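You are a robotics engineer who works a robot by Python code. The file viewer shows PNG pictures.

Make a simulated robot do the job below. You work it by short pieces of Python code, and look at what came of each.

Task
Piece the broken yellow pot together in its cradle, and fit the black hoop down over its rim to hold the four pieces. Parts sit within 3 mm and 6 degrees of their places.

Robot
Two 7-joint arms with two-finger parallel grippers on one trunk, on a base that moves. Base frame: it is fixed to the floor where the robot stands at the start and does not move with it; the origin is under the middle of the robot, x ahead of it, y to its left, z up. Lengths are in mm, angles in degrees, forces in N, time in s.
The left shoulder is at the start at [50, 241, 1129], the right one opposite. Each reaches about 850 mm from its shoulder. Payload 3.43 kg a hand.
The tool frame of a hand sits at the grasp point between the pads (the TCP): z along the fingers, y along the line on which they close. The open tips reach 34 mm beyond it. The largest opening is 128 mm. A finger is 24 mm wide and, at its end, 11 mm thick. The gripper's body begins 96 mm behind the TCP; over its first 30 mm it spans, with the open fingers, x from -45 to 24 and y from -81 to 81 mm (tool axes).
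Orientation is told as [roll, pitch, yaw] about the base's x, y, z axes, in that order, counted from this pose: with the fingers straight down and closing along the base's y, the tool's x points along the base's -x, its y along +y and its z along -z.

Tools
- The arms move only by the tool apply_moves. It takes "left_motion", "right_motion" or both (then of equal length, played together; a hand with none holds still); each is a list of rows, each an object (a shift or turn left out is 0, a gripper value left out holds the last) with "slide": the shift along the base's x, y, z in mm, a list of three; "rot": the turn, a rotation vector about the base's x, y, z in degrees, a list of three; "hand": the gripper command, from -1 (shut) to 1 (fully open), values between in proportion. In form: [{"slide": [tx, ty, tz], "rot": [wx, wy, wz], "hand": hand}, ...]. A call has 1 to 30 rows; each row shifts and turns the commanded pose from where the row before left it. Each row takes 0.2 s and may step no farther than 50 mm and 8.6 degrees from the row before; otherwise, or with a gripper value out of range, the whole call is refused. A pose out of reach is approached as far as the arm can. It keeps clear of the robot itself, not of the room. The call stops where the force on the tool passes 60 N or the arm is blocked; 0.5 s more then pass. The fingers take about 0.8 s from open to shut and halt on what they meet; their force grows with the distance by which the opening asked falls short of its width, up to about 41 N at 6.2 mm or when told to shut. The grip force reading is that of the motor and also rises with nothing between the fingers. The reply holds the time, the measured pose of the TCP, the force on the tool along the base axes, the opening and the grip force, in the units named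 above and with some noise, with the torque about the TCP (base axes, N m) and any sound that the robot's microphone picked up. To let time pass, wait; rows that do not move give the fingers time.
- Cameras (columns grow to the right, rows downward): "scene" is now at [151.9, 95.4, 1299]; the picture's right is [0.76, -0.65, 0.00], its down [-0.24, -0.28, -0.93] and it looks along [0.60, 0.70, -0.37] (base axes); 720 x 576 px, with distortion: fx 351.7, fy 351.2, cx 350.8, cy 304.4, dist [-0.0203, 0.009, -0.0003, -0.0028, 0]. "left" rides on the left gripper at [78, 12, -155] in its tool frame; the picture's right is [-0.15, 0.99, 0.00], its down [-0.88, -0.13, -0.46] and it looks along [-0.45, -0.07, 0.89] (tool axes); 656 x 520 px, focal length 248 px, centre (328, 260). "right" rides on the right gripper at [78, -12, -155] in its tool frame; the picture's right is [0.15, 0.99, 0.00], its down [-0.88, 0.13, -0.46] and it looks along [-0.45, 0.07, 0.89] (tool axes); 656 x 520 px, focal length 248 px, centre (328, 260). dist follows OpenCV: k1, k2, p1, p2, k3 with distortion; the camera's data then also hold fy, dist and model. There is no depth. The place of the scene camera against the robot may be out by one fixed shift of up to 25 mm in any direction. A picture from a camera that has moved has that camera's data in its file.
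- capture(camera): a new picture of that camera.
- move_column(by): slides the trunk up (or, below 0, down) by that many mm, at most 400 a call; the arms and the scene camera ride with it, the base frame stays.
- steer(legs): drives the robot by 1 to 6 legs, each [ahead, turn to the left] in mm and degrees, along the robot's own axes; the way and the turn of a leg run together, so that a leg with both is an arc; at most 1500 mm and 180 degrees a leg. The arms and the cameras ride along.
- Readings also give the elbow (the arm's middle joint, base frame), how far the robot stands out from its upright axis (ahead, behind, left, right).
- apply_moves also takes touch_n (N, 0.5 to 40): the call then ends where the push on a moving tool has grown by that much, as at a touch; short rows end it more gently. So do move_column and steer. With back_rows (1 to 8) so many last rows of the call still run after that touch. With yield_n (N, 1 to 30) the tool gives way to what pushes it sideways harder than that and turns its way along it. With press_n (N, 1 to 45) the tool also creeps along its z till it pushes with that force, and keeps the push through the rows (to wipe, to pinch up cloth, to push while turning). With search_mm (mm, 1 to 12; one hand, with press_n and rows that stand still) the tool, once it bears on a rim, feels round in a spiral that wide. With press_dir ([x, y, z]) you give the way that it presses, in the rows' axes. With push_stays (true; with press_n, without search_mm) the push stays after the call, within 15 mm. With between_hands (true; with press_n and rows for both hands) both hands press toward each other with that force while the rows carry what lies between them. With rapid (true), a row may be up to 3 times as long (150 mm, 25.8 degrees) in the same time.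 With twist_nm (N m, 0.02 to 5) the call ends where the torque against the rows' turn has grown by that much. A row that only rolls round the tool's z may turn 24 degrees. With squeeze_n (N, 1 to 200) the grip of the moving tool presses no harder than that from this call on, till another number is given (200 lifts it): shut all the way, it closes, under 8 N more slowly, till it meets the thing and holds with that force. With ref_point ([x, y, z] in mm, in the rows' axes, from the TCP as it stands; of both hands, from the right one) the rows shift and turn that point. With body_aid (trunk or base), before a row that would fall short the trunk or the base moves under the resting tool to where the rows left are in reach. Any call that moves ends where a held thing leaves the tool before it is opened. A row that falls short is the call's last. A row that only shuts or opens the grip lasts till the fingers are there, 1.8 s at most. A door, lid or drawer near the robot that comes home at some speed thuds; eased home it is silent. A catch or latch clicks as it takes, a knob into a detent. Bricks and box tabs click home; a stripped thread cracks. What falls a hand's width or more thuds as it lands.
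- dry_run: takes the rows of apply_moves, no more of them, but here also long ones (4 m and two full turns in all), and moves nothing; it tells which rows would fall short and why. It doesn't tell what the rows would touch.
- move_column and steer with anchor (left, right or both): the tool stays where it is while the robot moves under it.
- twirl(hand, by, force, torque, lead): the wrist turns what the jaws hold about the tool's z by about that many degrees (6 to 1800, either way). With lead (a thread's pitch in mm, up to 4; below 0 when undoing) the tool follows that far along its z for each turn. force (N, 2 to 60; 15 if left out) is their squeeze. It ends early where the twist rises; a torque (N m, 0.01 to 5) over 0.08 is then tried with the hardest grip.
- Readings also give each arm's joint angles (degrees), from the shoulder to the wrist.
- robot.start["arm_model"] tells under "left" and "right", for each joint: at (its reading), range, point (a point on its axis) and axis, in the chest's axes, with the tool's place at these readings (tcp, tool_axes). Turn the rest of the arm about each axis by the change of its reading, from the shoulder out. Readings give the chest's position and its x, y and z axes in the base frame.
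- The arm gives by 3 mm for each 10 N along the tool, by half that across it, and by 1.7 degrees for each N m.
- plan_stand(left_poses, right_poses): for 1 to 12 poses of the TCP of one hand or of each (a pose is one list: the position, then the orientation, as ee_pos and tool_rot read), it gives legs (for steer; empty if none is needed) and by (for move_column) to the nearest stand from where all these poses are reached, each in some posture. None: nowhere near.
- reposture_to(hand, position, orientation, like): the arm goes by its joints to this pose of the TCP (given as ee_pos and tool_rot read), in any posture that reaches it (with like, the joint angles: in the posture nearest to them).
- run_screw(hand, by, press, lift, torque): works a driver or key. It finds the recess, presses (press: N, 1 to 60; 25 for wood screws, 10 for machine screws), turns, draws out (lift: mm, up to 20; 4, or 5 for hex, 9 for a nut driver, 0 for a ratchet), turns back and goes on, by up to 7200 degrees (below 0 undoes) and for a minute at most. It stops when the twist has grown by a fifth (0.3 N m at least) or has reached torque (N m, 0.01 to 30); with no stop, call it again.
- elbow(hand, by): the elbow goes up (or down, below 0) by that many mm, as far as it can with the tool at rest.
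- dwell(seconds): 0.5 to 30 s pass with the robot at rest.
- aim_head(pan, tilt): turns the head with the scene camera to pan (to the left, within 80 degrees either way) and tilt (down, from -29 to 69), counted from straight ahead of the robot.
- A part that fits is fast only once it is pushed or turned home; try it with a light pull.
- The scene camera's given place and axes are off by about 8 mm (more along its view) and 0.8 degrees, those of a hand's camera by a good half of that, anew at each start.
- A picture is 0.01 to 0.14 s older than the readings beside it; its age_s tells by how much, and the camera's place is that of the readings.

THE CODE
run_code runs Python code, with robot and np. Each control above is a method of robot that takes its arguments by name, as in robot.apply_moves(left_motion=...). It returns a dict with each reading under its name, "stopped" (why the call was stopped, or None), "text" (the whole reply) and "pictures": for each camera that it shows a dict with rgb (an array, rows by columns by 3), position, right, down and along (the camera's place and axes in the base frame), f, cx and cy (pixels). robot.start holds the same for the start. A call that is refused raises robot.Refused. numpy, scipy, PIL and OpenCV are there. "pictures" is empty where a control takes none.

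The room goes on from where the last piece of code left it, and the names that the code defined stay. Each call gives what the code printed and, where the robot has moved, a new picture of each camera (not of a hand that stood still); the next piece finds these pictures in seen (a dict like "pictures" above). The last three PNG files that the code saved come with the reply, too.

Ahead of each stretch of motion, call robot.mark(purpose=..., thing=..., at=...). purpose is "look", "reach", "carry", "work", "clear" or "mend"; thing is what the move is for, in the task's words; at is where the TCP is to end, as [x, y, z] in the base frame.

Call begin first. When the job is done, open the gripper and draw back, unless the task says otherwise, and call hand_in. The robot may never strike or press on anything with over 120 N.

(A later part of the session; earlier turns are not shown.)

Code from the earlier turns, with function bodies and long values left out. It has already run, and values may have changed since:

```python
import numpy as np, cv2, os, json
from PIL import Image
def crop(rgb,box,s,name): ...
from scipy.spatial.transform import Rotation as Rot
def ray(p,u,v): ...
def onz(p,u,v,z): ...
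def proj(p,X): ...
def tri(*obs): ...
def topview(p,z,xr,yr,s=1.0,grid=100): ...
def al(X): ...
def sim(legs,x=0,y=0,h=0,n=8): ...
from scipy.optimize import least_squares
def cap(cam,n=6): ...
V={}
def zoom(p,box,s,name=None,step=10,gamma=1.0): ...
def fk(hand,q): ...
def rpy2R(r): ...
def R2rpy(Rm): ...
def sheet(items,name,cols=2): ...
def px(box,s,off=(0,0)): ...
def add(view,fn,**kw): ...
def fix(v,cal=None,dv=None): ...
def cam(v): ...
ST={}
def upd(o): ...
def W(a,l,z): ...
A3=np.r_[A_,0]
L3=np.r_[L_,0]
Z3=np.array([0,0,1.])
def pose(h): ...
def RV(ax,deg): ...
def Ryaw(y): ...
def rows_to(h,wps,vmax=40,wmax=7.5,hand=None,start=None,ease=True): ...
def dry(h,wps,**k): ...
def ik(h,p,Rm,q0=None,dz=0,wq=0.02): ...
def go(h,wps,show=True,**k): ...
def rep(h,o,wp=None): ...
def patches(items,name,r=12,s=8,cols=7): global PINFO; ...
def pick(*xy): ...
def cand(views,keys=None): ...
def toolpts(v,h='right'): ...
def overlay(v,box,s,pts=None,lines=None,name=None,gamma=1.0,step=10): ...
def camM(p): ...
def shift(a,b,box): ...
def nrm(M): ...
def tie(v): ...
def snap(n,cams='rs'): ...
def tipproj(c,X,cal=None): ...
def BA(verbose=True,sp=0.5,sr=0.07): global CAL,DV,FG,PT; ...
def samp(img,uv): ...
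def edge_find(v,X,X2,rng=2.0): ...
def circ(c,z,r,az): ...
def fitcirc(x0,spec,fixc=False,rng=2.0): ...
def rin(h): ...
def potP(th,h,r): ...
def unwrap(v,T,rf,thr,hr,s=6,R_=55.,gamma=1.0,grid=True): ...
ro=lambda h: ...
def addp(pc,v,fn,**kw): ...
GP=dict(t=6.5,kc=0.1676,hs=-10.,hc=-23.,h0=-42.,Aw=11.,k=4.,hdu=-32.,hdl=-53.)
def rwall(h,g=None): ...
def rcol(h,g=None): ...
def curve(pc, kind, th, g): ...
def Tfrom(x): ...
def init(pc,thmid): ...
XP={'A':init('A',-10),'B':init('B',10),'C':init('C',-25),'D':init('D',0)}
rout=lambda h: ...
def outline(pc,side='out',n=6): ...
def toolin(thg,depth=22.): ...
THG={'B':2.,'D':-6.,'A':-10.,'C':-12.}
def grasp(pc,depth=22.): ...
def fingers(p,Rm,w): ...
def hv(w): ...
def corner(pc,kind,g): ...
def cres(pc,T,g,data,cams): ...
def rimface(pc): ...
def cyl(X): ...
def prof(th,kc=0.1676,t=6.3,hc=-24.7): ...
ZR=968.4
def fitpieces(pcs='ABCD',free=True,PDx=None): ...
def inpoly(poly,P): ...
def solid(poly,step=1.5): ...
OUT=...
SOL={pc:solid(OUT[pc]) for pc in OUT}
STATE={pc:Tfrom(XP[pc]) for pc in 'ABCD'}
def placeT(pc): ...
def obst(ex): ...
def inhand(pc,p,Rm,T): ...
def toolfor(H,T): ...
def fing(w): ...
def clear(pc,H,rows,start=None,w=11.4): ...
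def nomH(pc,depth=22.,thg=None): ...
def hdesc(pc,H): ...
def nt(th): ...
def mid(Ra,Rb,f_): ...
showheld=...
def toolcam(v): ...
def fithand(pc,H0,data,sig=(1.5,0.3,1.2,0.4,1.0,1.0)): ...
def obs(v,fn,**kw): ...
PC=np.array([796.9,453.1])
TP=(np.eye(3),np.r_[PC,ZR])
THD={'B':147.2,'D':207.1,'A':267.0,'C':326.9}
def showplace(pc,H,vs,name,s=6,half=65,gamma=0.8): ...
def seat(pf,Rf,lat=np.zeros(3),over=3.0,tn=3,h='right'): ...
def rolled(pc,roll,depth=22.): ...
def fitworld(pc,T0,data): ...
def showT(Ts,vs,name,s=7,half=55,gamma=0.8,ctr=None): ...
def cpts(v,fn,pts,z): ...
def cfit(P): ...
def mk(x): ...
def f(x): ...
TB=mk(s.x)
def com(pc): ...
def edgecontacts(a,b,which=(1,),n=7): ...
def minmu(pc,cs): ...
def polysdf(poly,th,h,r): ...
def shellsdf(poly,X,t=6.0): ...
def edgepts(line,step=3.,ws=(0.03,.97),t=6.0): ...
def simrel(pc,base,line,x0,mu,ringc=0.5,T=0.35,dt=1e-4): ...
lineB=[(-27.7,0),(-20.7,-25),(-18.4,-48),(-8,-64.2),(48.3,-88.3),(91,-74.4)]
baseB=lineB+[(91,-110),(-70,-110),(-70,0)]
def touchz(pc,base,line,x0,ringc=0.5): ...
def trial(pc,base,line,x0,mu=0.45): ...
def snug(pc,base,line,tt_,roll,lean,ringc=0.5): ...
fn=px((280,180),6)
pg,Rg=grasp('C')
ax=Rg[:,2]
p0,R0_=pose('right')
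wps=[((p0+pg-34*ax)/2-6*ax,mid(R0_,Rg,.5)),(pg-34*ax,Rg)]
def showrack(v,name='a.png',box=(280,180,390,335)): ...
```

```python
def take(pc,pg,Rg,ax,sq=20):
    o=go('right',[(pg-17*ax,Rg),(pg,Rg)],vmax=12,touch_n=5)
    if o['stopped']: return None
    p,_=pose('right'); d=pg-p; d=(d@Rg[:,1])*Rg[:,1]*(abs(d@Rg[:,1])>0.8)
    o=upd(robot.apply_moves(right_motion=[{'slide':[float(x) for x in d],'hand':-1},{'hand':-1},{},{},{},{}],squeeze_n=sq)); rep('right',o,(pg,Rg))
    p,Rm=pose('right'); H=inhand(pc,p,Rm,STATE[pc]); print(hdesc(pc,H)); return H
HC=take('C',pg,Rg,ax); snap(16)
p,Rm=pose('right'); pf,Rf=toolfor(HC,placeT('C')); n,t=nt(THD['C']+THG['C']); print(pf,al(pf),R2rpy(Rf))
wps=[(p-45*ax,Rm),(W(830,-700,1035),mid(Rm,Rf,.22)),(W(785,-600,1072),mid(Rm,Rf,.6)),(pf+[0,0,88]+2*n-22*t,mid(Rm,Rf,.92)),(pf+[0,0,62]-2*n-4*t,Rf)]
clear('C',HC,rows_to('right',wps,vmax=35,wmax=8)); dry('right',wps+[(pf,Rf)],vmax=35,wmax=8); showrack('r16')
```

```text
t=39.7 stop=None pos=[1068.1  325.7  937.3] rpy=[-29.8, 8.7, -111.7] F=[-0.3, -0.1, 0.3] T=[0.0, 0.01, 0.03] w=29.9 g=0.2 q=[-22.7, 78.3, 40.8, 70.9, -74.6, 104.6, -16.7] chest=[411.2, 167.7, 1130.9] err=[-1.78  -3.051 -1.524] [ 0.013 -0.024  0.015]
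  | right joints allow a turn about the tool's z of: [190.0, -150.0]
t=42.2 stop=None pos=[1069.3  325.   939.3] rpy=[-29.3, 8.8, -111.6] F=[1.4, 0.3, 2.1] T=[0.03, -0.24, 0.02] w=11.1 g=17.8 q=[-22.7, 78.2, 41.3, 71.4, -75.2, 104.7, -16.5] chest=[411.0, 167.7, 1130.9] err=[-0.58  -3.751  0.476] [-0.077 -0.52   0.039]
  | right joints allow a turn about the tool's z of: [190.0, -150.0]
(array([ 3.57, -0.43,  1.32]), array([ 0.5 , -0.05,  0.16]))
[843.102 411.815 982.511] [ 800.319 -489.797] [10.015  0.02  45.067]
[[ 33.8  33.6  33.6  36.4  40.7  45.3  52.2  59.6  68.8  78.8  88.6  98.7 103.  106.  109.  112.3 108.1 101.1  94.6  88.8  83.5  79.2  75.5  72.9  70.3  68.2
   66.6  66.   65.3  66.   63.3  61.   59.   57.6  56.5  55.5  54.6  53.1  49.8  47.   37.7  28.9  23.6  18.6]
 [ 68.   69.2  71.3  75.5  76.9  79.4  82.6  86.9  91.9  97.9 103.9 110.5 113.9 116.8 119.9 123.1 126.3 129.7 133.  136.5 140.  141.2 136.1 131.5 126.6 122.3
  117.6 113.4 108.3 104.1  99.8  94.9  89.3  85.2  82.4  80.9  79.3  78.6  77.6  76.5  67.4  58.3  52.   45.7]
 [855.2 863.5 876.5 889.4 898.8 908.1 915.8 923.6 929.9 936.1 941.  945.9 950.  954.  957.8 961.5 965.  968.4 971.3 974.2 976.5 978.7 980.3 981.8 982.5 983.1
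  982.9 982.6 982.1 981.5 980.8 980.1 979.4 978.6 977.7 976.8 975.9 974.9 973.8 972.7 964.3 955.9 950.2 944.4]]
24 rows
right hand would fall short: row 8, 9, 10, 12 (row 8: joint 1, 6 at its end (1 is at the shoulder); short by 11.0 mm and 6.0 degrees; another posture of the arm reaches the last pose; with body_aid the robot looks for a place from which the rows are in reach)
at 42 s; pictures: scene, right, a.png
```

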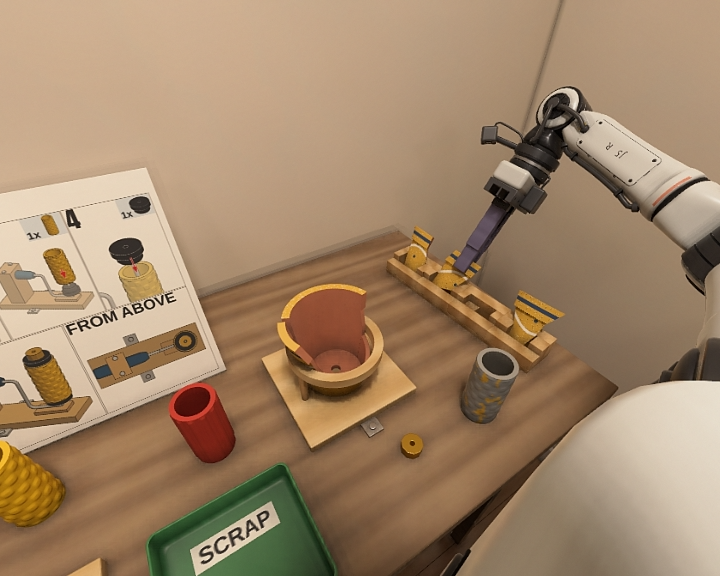

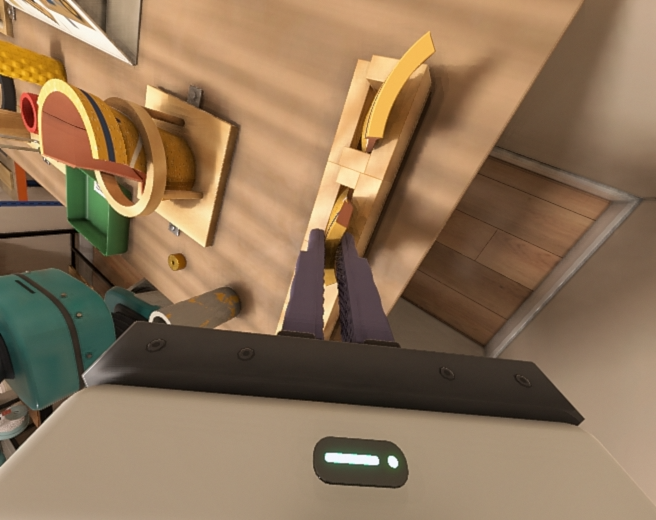

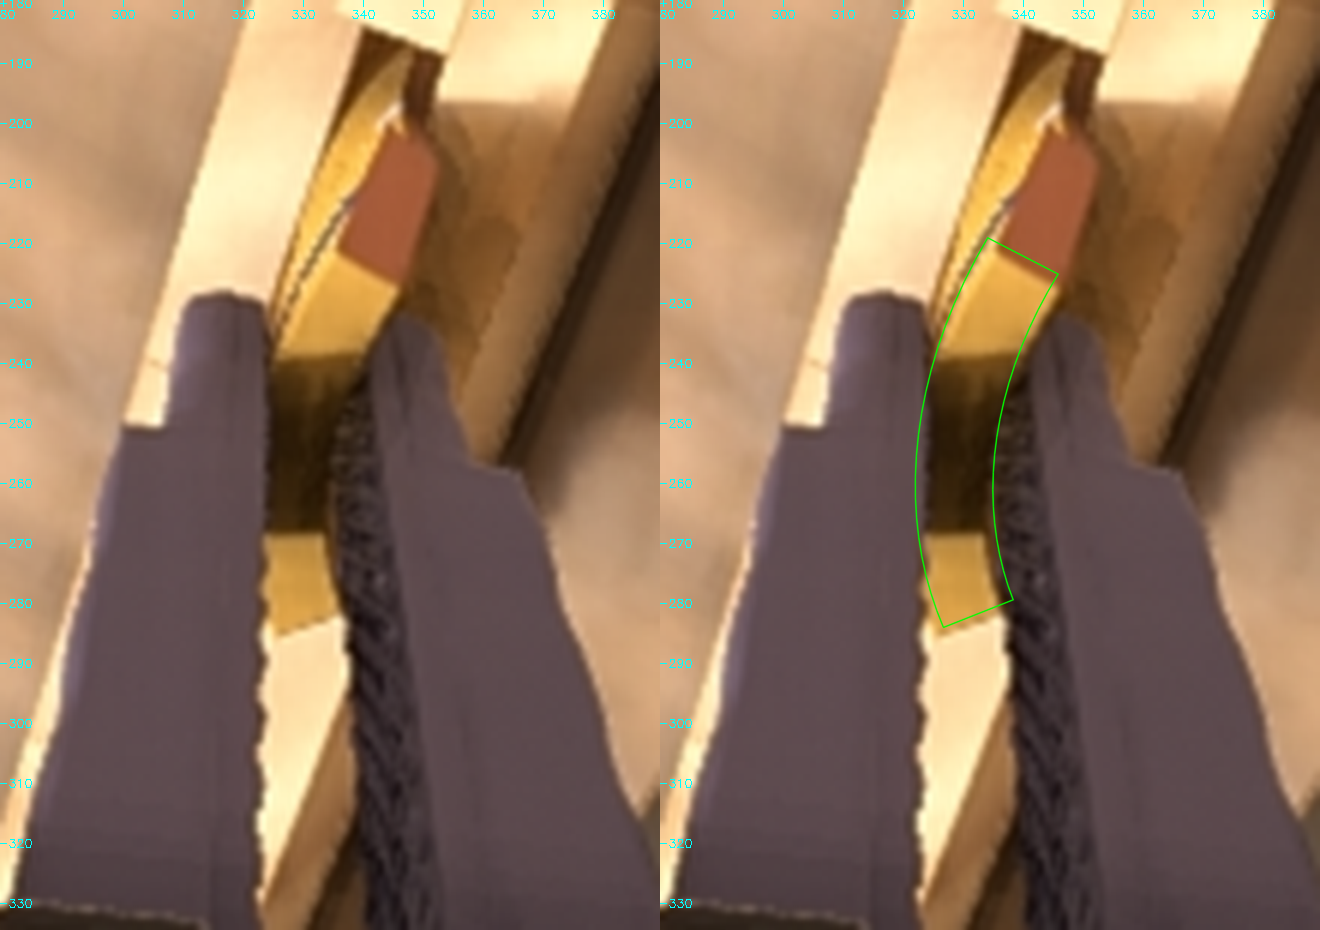

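```python
THG['C']=-8.5; HC=nomH('C',21.5); pf,Rf=toolfor(HC,placeT('C')); n,t=nt(THD['C']+THG['C']); print(pf,R2rpy(Rf))
wpsC=[(p-45*ax,Rm),(W(835,-690,1020),RV(A3,12)@Ryaw(-90)),(W(790,-600,1045),Ryaw(-25)),(pf+[0,0,68]+6*n-18*t,mid(Ryaw(-25),Rf,.85)),(pf+[0,0,58]-2*n-5*t,Rf)]
clear('C',HC,rows_to('right',wpsC,vmax=35,wmax=8)); dry('right',wpsC+[(pf,Rf)],vmax=35,wmax=8);
```

```text
[843.222 411.973 981.67 ] [ 9.514  0.    48.4  ]
[[ 34.9  34.9  34.7  37.4  39.6  42.6  47.2  52.5  58.3  64.3  70.8  77.6  85.1  92.7 100.  103.8 105.5 107.4 109.3 109.1 103.6  98.4  93.3  88.5  83.7  79.2
   74.4  70.   63.5  57.5  51.2  45.5  40.1  35.   31.   28.3  27.   26.8  27.2  27.7  28.   28.3  28.5  28.8  26.2  23.5  21.4  18.9]
 [ 68.   69.2  71.4  75.7  76.1  77.8  79.6  83.2  87.8  93.4  98.4 103.9 109.4 113.  114.9 117.1 119.2 121.1 122.9 124.9 126.8 128.8 126.1 123.1 119.  114.4
  109.6 105.1  99.7  94.6  89.3  84.6  80.2  76.8  74.   71.5  68.   64.5  61.9  60.4  59.1  58.   57.   56.5  52.5  48.2  45.2  41.7]
 [854.  862.3 874.5 886.8 893.4 900.1 905.3 910.5 913.9 917.5 919.9 922.3 924.5 926.6 928.5 930.4 932.  933.5 934.8 936.1 937.1 938.2 938.9 939.7 940.2 940.7
  941.1 941.4 942.2 943.  943.7 944.4 945.1 945.8 946.4 947.  947.5 948.1 948.5 948.9 949.3 949.6 949.8 950.  947.4 944.8 942.6 940.4]]
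25 rows
right hand would fall short: row 10, 11, 13 (row 10: joint 1, 6 at its end (1 is at the shoulder); short by 6.0 mm and 4.0 degrees; another posture of the arm reaches the last pose; with body_aid the robot looks for a place from which the rows are in reach)
at 42 s; pictures: scene
```

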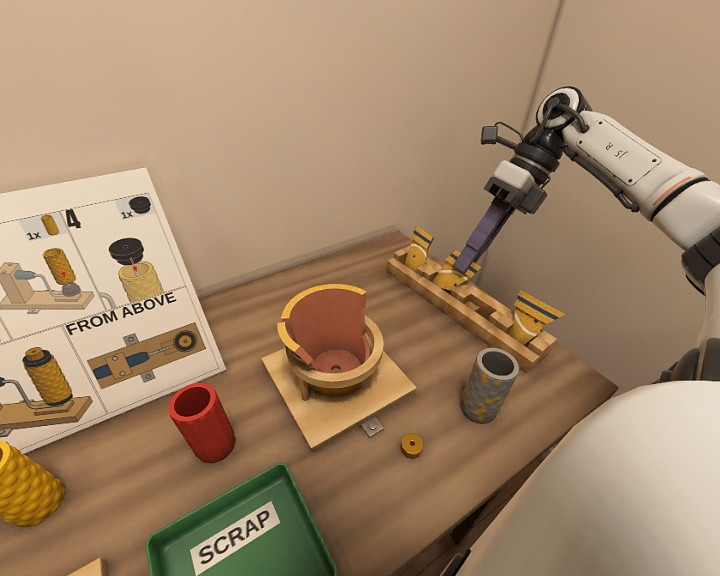

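```python
def tryp(wps,**k):
    rows=rows_to('right',wps,**k); print(len(rows),robot.dry_run(right_motion=rows)['text'][:260])
tail=[(pf+[0,0,68]+6*n-18*t,mid(Ryaw(-25),Rf,.85)),(pf+[0,0,58]-2*n-5*t,Rf),(pf,Rf)]
cands={
'a':[(p-45*ax,Rm),(W(835,-700,1005),Ryaw(-100)),(W(790,-610,1030),RV(L3,-8)@Ryaw(-25))],
'b':[(p-45*ax,Rm),(W(850,-670,1005),Ryaw(-100)),(W(810,-590,1030),RV(L3,-8)@Ryaw(-25))],
'c':[(p-45*ax,Rm),(W(840,-680,1010),RV(A3,5)@Ryaw(-105)),(W(800,-600,1035),RV(L3,-10)@RV(A3,-8)@Ryaw(-35))],
'd':[(p-45*ax,Rm),(W(800,-720,1010),RV(A3,10)@Ryaw(-105)),(W(770,-630,1035),RV(L3,-10)@RV(A3,-5)@Ryaw(-35))]}
print((RV(L3,-8)@Ryaw(0))[:,2]@A3)
for k,w in cands.items(): print(k,end=' '); tryp(w+tail,vmax=35,wmax=8)
```

```text
0.13917310096006544
a 27 every row is in reach
b 27 every row is in reach
c 27 every row is in reach
d 27 every row is in reach
at 42 s; pictures: scene
```

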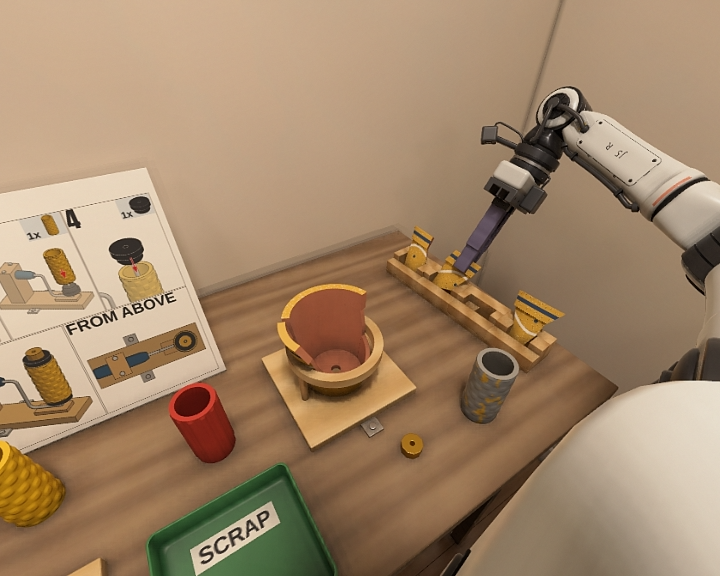

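```python
wps=cands['c']+tail[:2]
clear('C',HC,rows_to('right',wps,vmax=35,wmax=8))
robot.mark(purpose="carry",thing="second pot piece",at=[float(x) for x in pf])
o=go('right',[wps[0]],vmax=15,touch_n=8)
if not o['stopped']:
    snap(17); o=go('right',wps[1:],vmax=35,wmax=8); snap(18)
    showheld('C',HC,['s17','s18','r18'],'a.png',6)
```

```text
[[ 34.9  34.9  34.8  37.5  38.4  39.6  41.5  44.9  49.2  54.   59.2  64.1  69.   74.3  79.3  84.4  89.2  94.2  98.9 103.7 108.4 113.  108.3 103.7  99.2  95.
   90.8  86.8  82.4  77.8  70.1  61.9  53.5  45.7  38.3  32.   27.   23.8  22.5  22.8  23.7  24.7  25.6  26.4  27.1  27.8  28.3  28.7  26.2  23.6  21.4  18.9]
 [ 68.   69.3  71.4  75.7  75.2  75.6  75.8  78.1  82.2  87.3  91.9  96.7 101.2 106.  110.4 115.1 119.  121.1 122.7 124.4 125.6 124.7 122.7 120.9 119.  117.3
  114.8 111.7 107.  101.8  95.7  90.   84.1  78.9  74.1  70.2  67.1  65.1  64.1  63.4  61.8  59.8  58.6  58.3  57.6  57.2  56.7  56.5  52.6  48.3  45.2  41.7]
 [854.3 862.9 874.4 885.9 889.7 894.  896.9 900.2 902.4 905.1 907.5 909.8 911.9 914.  915.9 917.7 919.3 920.8 922.2 923.6 924.8 926.1 927.1 928.1 929.  929.9
  930.8 931.6 932.5 933.4 934.4 935.4 936.5 937.5 938.6 939.7 940.8 941.9 943.  944.1 945.  946.  946.9 947.7 948.4 949.1 949.5 950.  947.4 944.8 942.6 940.4]]
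t=44.4 stop=None pos=[1088.   312.7  976.8] rpy=[-29.9, 8.5, -111.8] F=[-0.8, 0.1, -0.4] T=[-0.02, -0.01, -0.01] w=11.1 g=19.7 q=[-20.9, 83.2, 41.8, 63.7, -73.2, 109.7, -19.2] chest=[411.2, 167.7, 1130.9] err=[ 0.092  1.453 -1.095] [-0.059  0.662 -0.11 ]
  | right joints allow a turn about the tool's z of: [190.0, -150.0]
t=49.7 stop=None pos=[ 838.9  409.9 1037.7] rpy=[9.7, 0.0, 48.6] F=[0.5, 0.1, -0.7] T=[0.02, 0.0, 0.01] w=11.1 g=19.0 q=[-28.8, 101.7, 51.1, 118.4, -65.7, 95.1, -116.0] chest=[410.1, 167.9, 1129.4] err=[ 0.493  0.338 -1.97 ] [0.123 0.139 0.2  ]
  | right joints allow a turn about the tool's z of: [320.0, -50.0]
s17 (np.int64(420), np.int64(197), np.int64(510), np.int64(307))
s18 (np.int64(328), np.int64(245), np.int64(418), np.int64(355))
r18 (np.int64(288), np.int64(172), np.int64(378), np.int64(282))
at 50 s; pictures: scene, right, a.png
```

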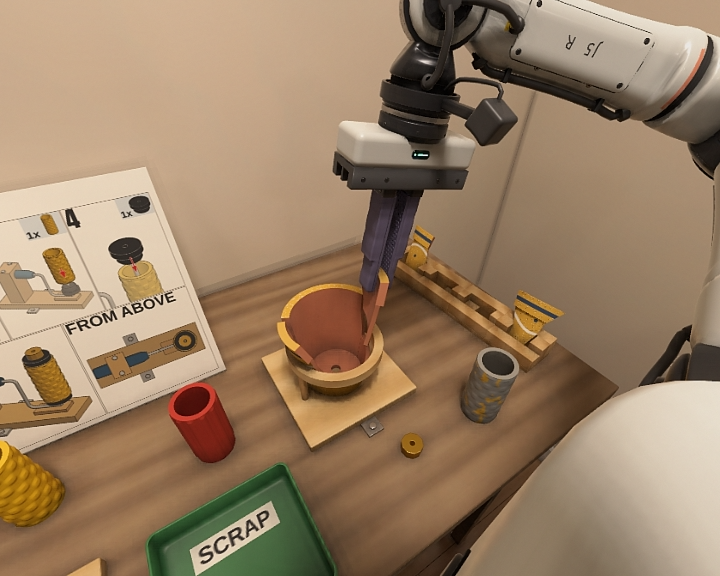

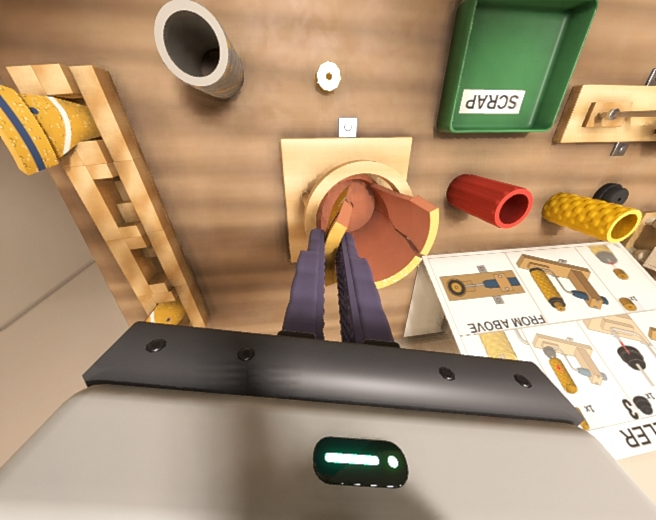

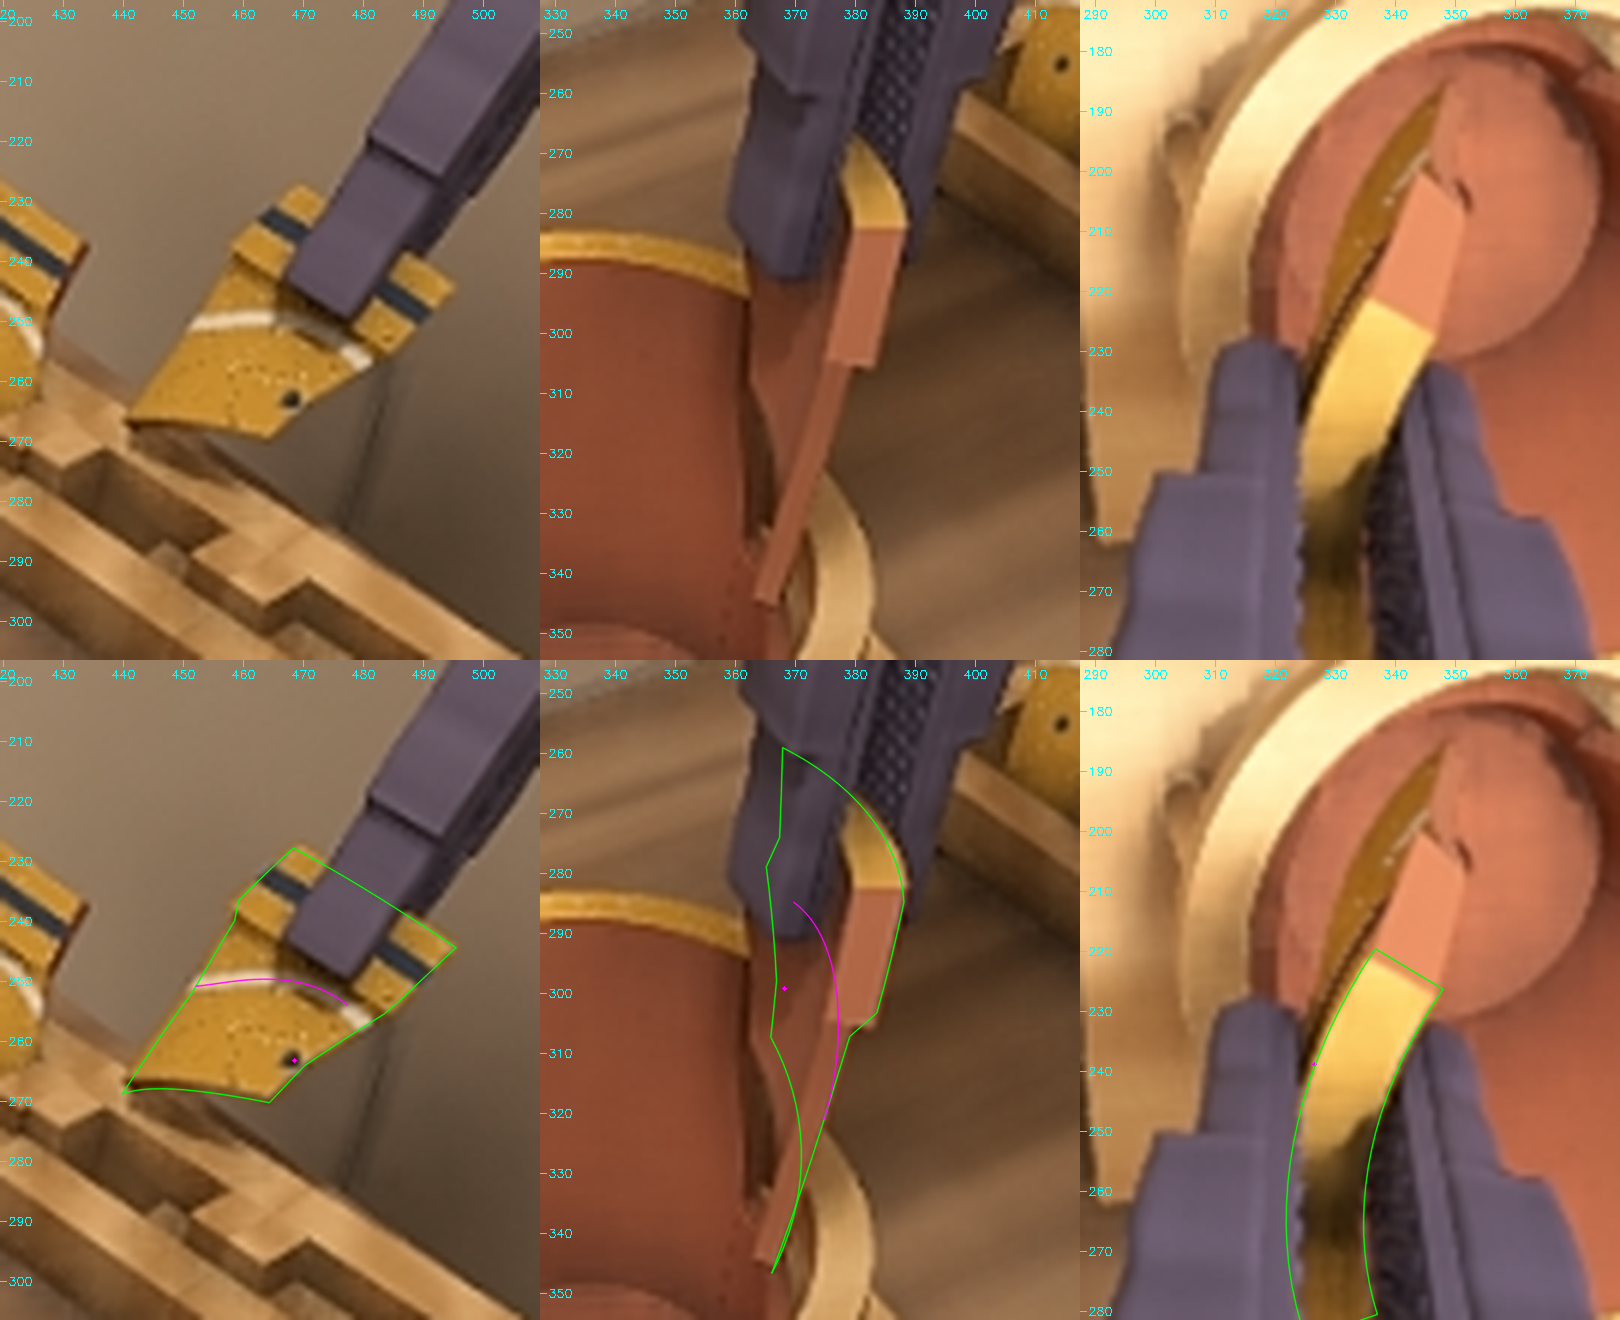

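```python
patches(cand(['r18'],['rimLi','rimLo','bFL','bFR','bBR','brass','screw','lTL','lTR','lBR','lBL','rFR','rBR','rscrew','grey','kFN','kBN','kFF','dotA'])+cand(['s18','s17'],['bFL','bFR','brass','lTR','lBR']),'a.png')
showT({'B':TB},['r18'],'b.png',s=8,half=50,ctr=np.r_[PC,ZR-40]+35*nt(150)[0])
zoom(V['r18'],(305,175,375,295),9,'c.png',step=5);
```

```text
r18 (341, 169, 441, 269)
at 50 s; pictures: a.png, b.png, c.png
```

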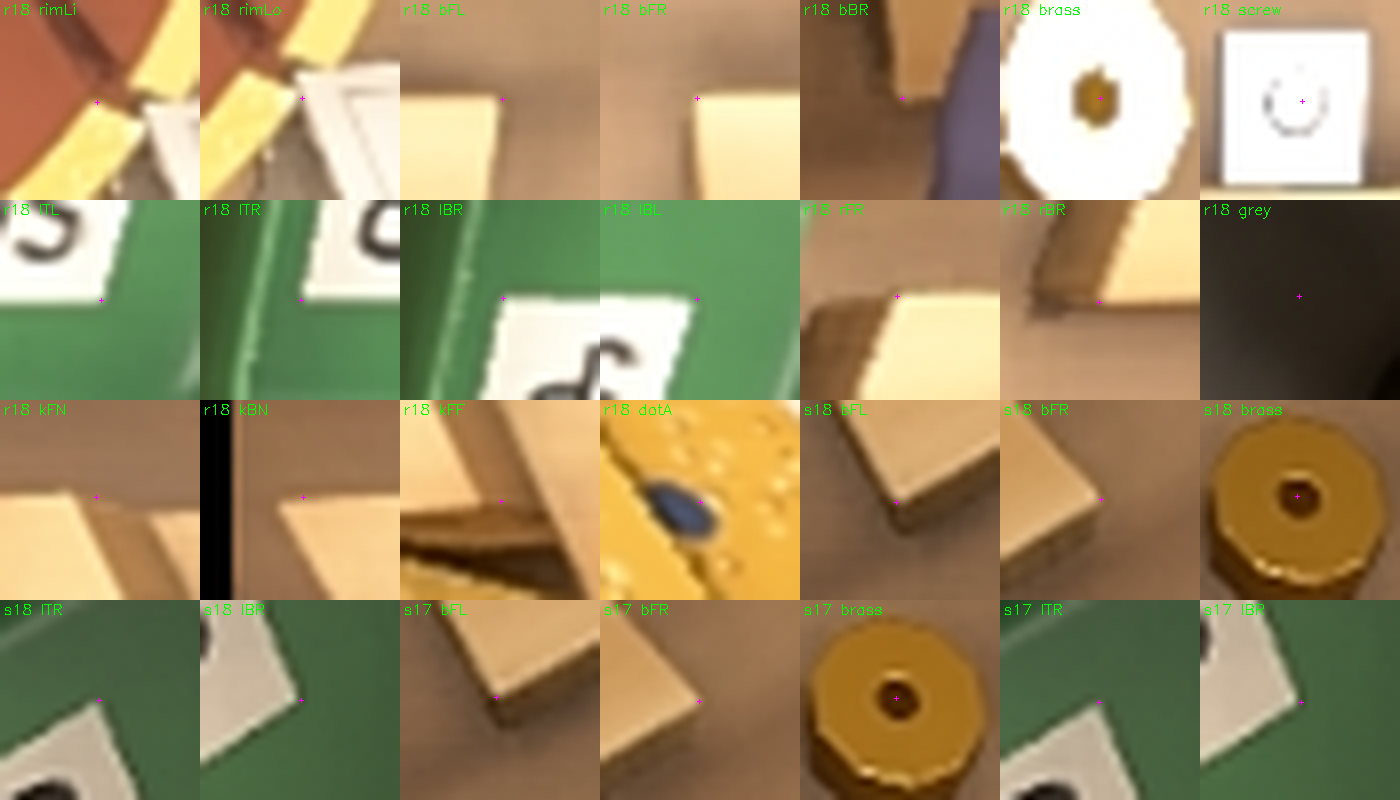

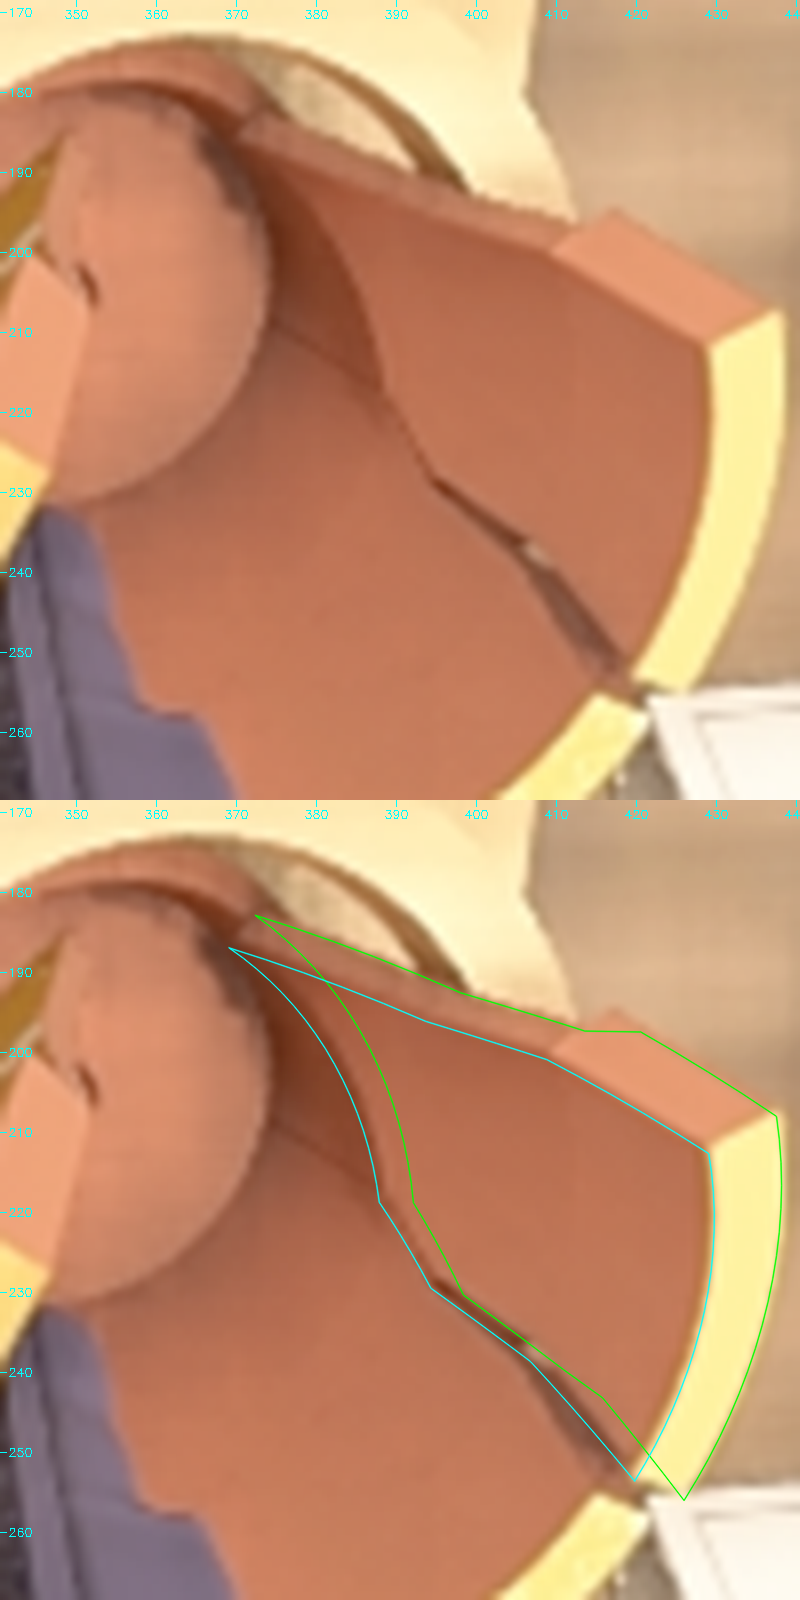

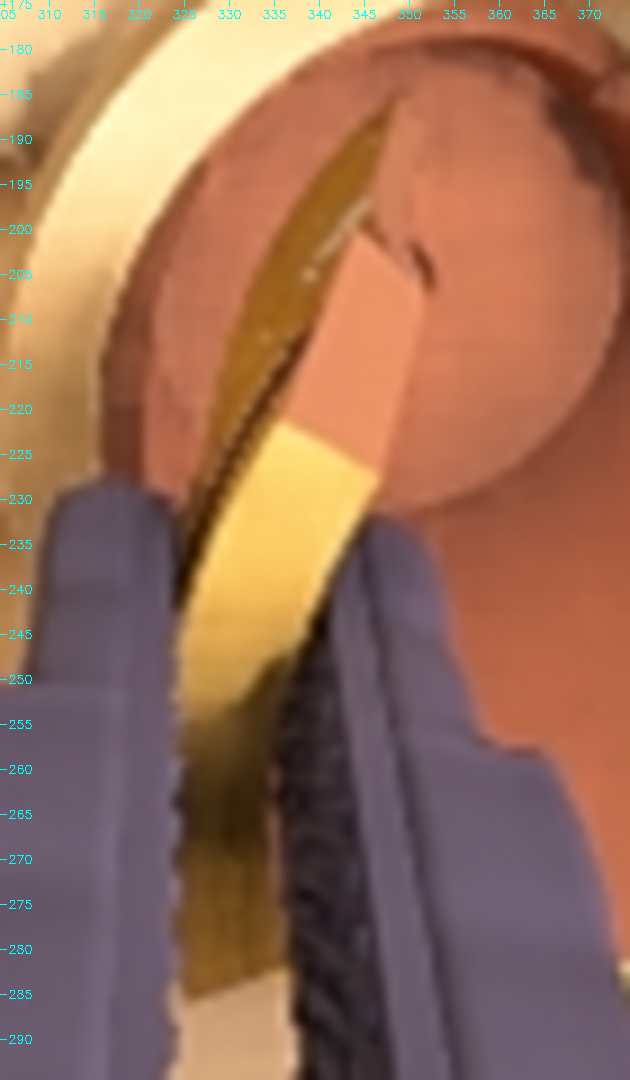

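```python
def fithand2(pc,H0,data,verts,sig=(2.0,0.3,1.5,0.4,1.0,2.0),vs=(1.5,1.5)):
    # verts: list of (view, index in OUT, 'o'|'i'|'c', uv); their theta,h are refined too
    cams={v:toolcam(v) for v in {d[0] for d in data}|{d[0] for d in verts}}; c=np.array([0,0,23.]); d0=np.concatenate(hdesc(pc,H0)); Hn=nomH(pc); ids=sorted({d[1] for d in verts})
    def mk(x):
        D=Rot.from_rotvec(x[3:6],degrees=True).as_matrix(); return D@Hn[0],D@(Hn[1]-c)+c+x[:3]
    pri=d0.copy(); pri[1]=0; pri[3]=0
    def f(x):
        H=mk(x); r=[0.4*(x[:6]-pri)/sig,0.4*x[6:]/np.tile(vs,len(ids)),cres(pc,H,GP,data,cams)]
        for v,i,side,uv in verts:
            th,h=np.array(OUT[pc][i])+x[6+2*ids.index(i):8+2*ids.index(i)]
            rr={'o':rwall(h),'i':rin(h),'c':rcol(h)}[side]; r.append(0.8*(proj(cams[v],H[0]@potP(np.array(th),np.array(h),np.array(rr))+H[1])[0]-uv))
        return np.concatenate(r)
    s=least_squares(f,np.r_[d0,np.zeros(2*len(ids))],loss='soft_l1',f_scale=0.7); sd=np.sqrt(np.diag(np.linalg.inv(s.jac.T@s.jac)))*0.4
    print(pc,'before',d0,'after',s.x[:6].round(2),'+-',sd[:6].round(2),'rms',np.std(s.fun[6:]).round(2))
    for j,i in enumerate(ids): print('  vertex',i,(np.array(OUT[pc][i])+s.x[6+2*j:8+2*j]).round(1),'abs',round(OUT[pc][i][0]+s.x[6+2*j]+THD[pc],1))
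    return mk(s.x)
fr=px((305,175),9); fs=px((328,245),6,(540,0)); f7=px((420,197),6)
dat=obs('r18',fr,cL=[(281,420)],iL=[(379,474)],iR=[(297,965)])+obs('s18',fs,cL=[(907,229)],iL=[(851,228)])+obs('s17',f7,dot=[(291,399)],cL=[(297,185)],cR=[(455,288)],white=[(200,324),(260,318),(355,358)],stripe=[(272,220),(385,285),(420,310)])
vt=[('r18',3,'o',fr(397,92)),('r18',1,'c',fr(358,231)),('r18',1,'i',fr(423,288)),('s18',1,'c',fs(873,367)),('s18',1,'i',fs(828,361)),('s18',3,'o',fs(775,605)),('s18',3,'i',fs(752,598)),('s17',3,'o',f7(128,419)),('s17',4,'o',f7(269,437))]
HC=fithand2('C',HC,dat,vt)
showheld('C',HC,['s17','s18','r18'],'a.png',6)
Image.fromarray(np.vstack([unwrap(v,TP,rin,(200,350),(-112,-40),7,gamma=.8) for v in('r11','r12','r13')])).save('b.png')
```

```text
C before [0.  0.  0.5 0.  0.  0. ] after [-0.6  -0.13 -0.01 -0.15  1.14 -1.24] +- [0.21 0.19 0.24 0.32 0.32 0.43] rms 0.42
  vertex 1 [-45.4 -23.8] abs 281.5
  vertex 3 [-58.8 -83.4] abs 268.1
  vertex 4 [  0.9 -62.4] abs 327.8
s17 (np.int64(420), np.int64(197), np.int64(510), np.int64(307))
s18 (np.int64(328), np.int64(244), np.int64(418), np.int64(354))
r18 (np.int64(287), np.int64(172), np.int64(377), np.int64(282))
at 50 s; pictures: a.png, b.png
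```

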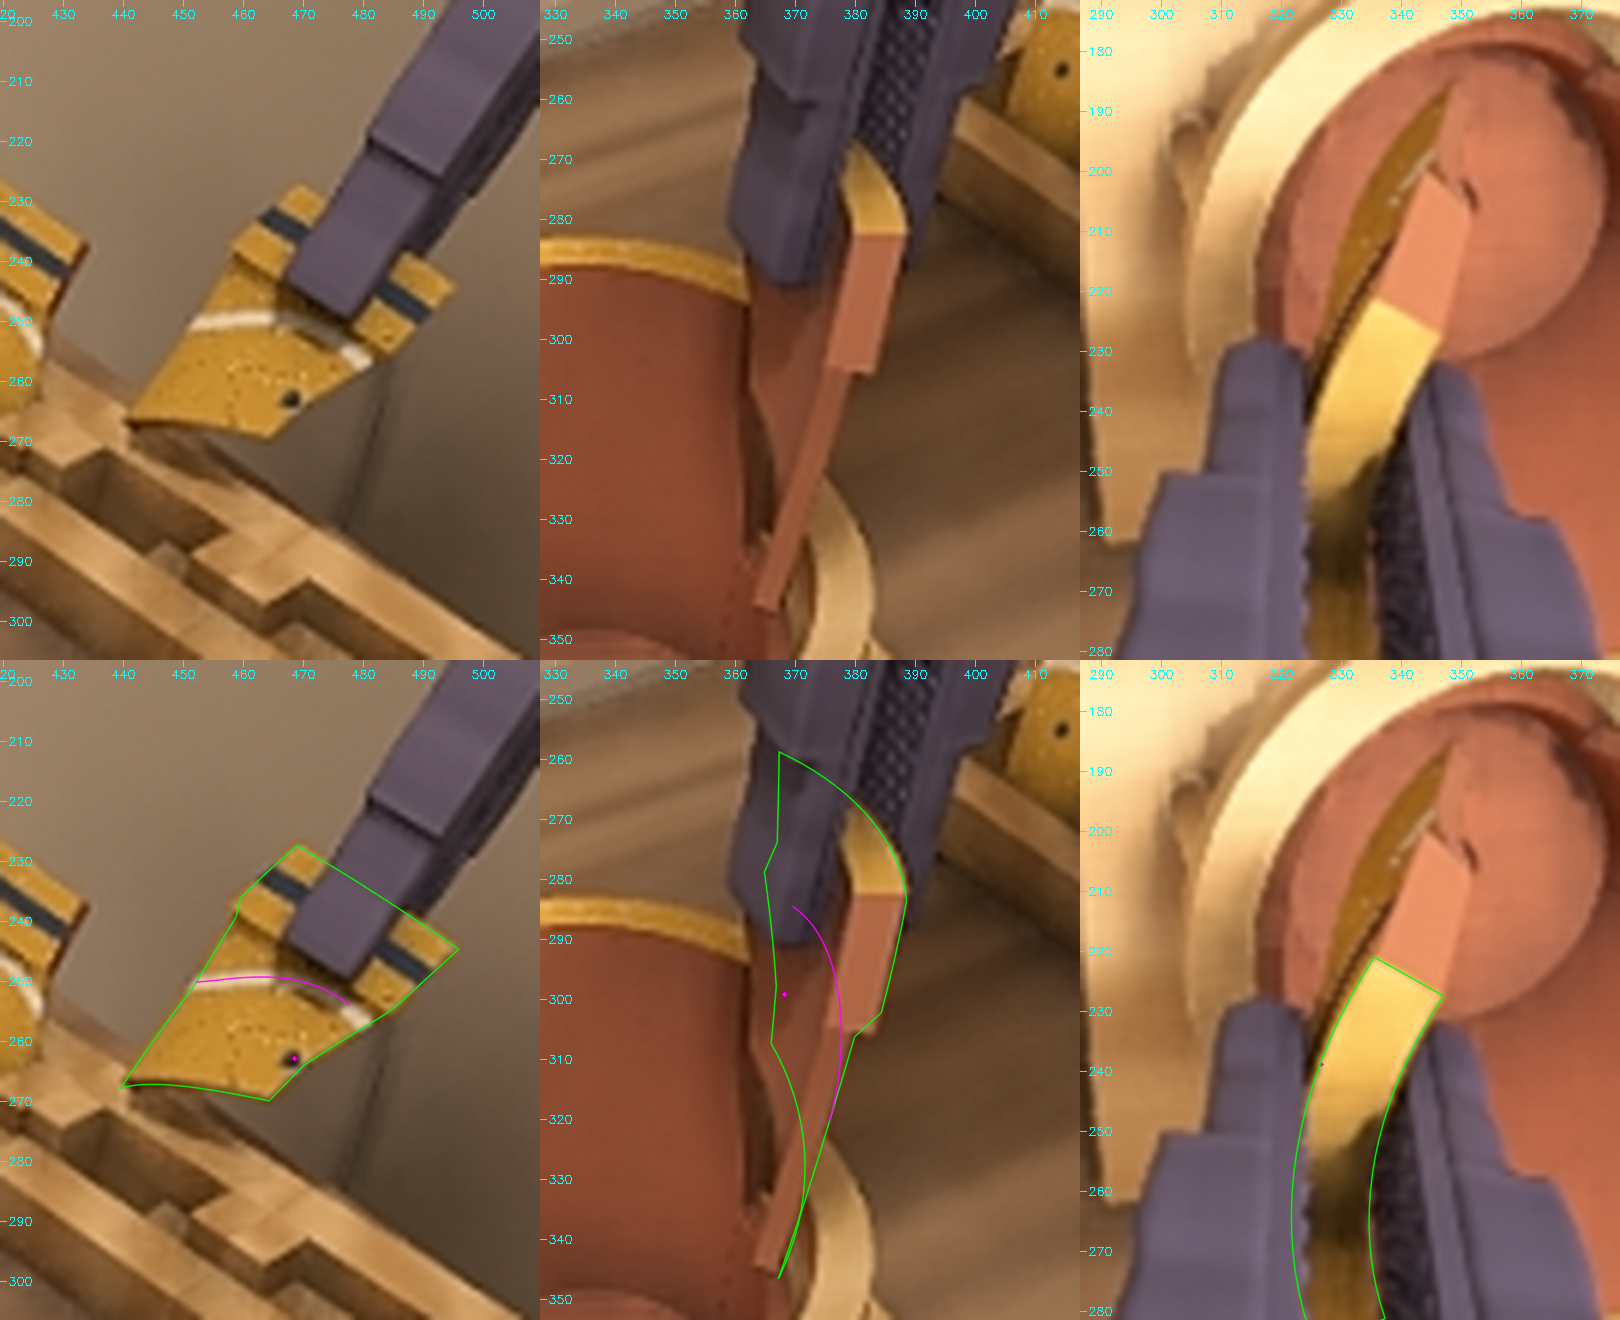

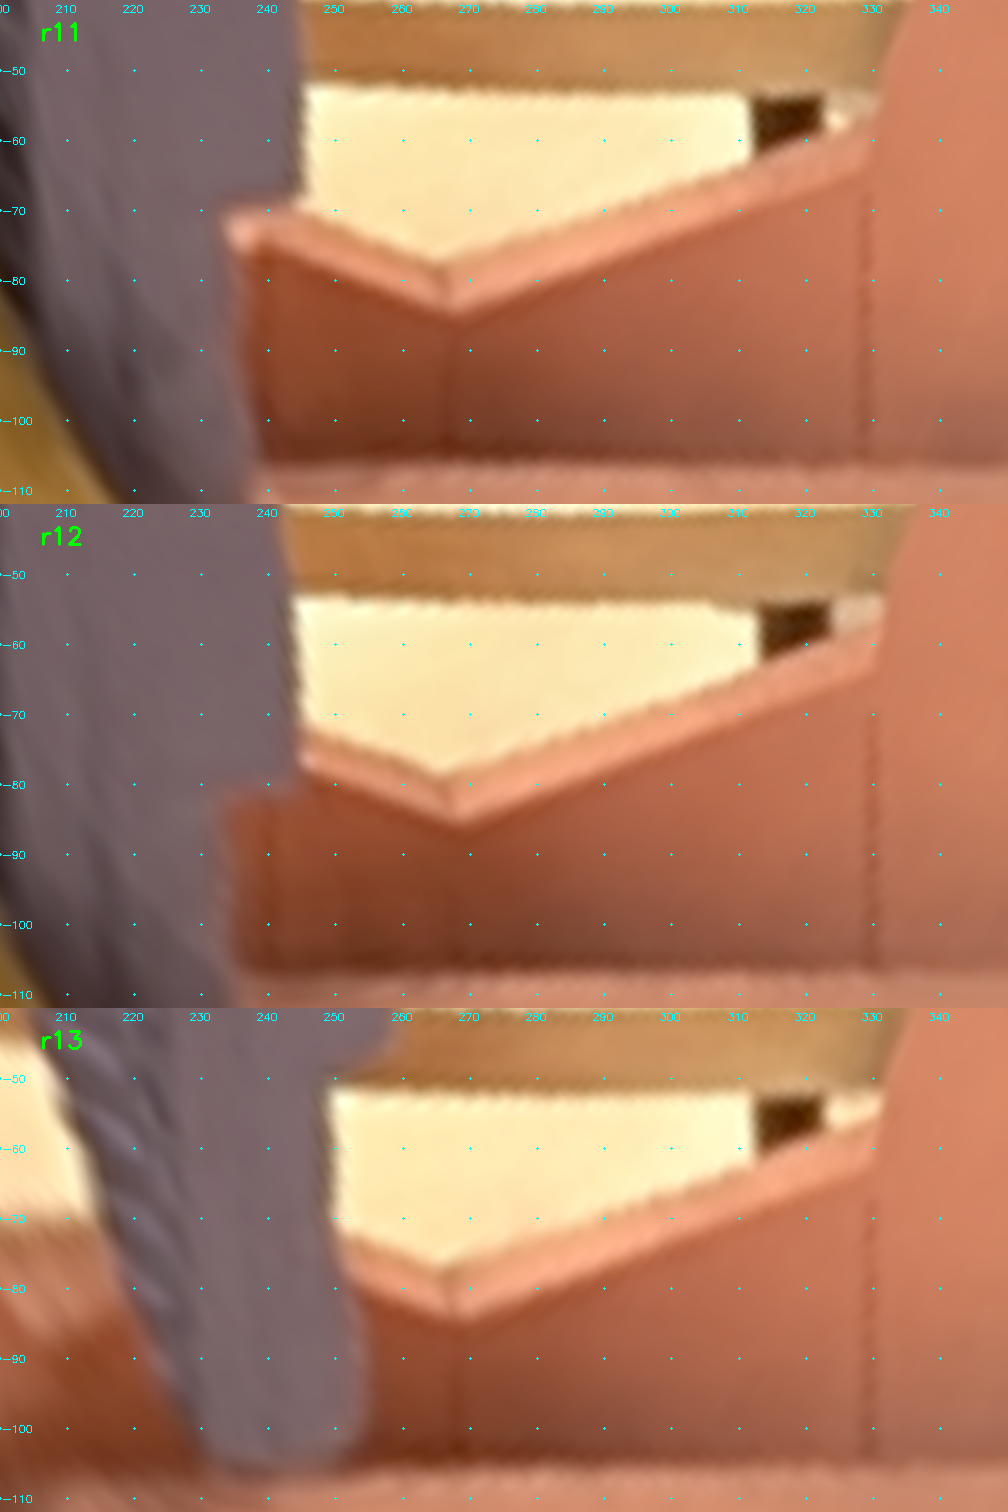

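```python
OUT['C']=[(-33.7,0),(-45.4,-24.5),(-47,-49),(-58.8,-84),(1.1,-62.6),(3.3,-49),(12.6,-25),(15.8,0)]; SOL['C']=solid(OUT['C'])
BASE=solid([(-17,0),(119.5,0),(126.6,-25),(128.9,-48),(139.2,-64.3),(196,-88.4),(239,-74.4),(267.7,-84.6),(328.5,-63),(331,-49),(340,-25),(343,0),(343,-110),(-17,-110)])+TP[1]
def biasT(pc,nn_,tt_,z,roll,lean):
    n,t=nt(THD[pc]+THG[pc]); T=placeT(pc); cc=T[1]+[0,0,-12]+58*n; D=Rot.from_rotvec(np.radians(roll*n+lean*t)).as_matrix()
    return D@T[0],D@(T[1]-cc)+cc+nn_*n+tt_*t+z*Z3
def where(pc,H):
    p,Rm=pose('right'); T=(Rm@H[0],Rm@H[1]+p); n,t=nt(THD[pc]+THG[pc]); Tp=placeT(pc); cc=Tp[1]+[0,0,-12]+58*n
    d=T[0]@Tp[0].T@(cc-Tp[1])+T[1]-cc; rv=Rot.from_matrix(T[0]@Tp[0].T).as_rotvec(degrees=True)
    F_=np.array(ST.get('right_mean force',ST['right_contact_force'])) if ST.get('_mean') else np.array(ST['right_contact_force']); Tq=np.array(ST['right_ft_torque'])
    print(f'{pc} n,t,z',np.array([d@n,d@t,d[2]]).round(1),'roll,lean,yaw',np.array([rv@n,rv@t,rv[2]]).round(1),'F',np.array([F_@n,F_@t,F_[2]]).round(1),'mean' if ST.get('_mean') else '','Tq',np.array([Tq@n,Tq@t,Tq[2]]).round(2))
    return np.array([d@n,d@t,d[2],rv@n,rv@t,rv[2]])
_upd=upd
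def upd(o):
    _upd(o); ST['_mean']=('right_mean force' in o or 'left_mean force' in o); return o
n,t=nt(THD['C']+THG['C'])
wps=[toolfor(HC,biasT('C',-1.5,-2.5,28,-0.3,-1)),toolfor(HC,biasT('C',-1.2,-1.5,7,-0.3,-1))]
clear('C',HC,rows_to('right',wps,vmax=8))
o=go('right',wps,vmax=8,touch_n=3); where('C',HC); snap(19); showplace('C',HC,['s19','r19'],'a.png')
```

```text
[[ 17.4  16.7  13.3   9.9   6.6   4.1   3.4   3.1   2.6   2.2   1.9   1.4   1.1   0.7   0.5   0.3]
 [ 37.6  36.1  33.   30.   27.   23.9  21.1  18.5  16.3  14.6  13.6  12.8  12.1  11.3  10.9  10.6]
 [939.8 937.9 934.3 930.6 926.9 923.2 919.6 915.9 912.3 908.7 905.1 901.6 898.1 894.6 892.8 891. ]]
t=52.2 stop=None pos=[838.2 411.1 990.1] rpy=[8.3, -0.7, 47.0] F=[0.5, 0.5, -0.4] T=[0.0, -0.02, 0.0] w=11.1 g=19.2 q=[-32.0, 99.8, 46.6, 122.6, -72.5, 89.5, -113.6] chest=[410.1, 167.9, 1129.4] err=[-1.973 -0.339  1.845] [-0.002 -0.086 -0.008]
  | right joints allow a turn about the tool's z of: [310.0, -60.0]
C n,t,z [-2.4 -3.   8.8] roll,lean,yaw [-0.2 -1.1 -0. ] F [ 0.   0.7 -0.4]  Tq [ 0.01 -0.01  0.  ]
s19 (268, 264, 398, 394)
r19 (319, 179, 449, 309)
at 52 s; pictures: scene, right, a.png
```

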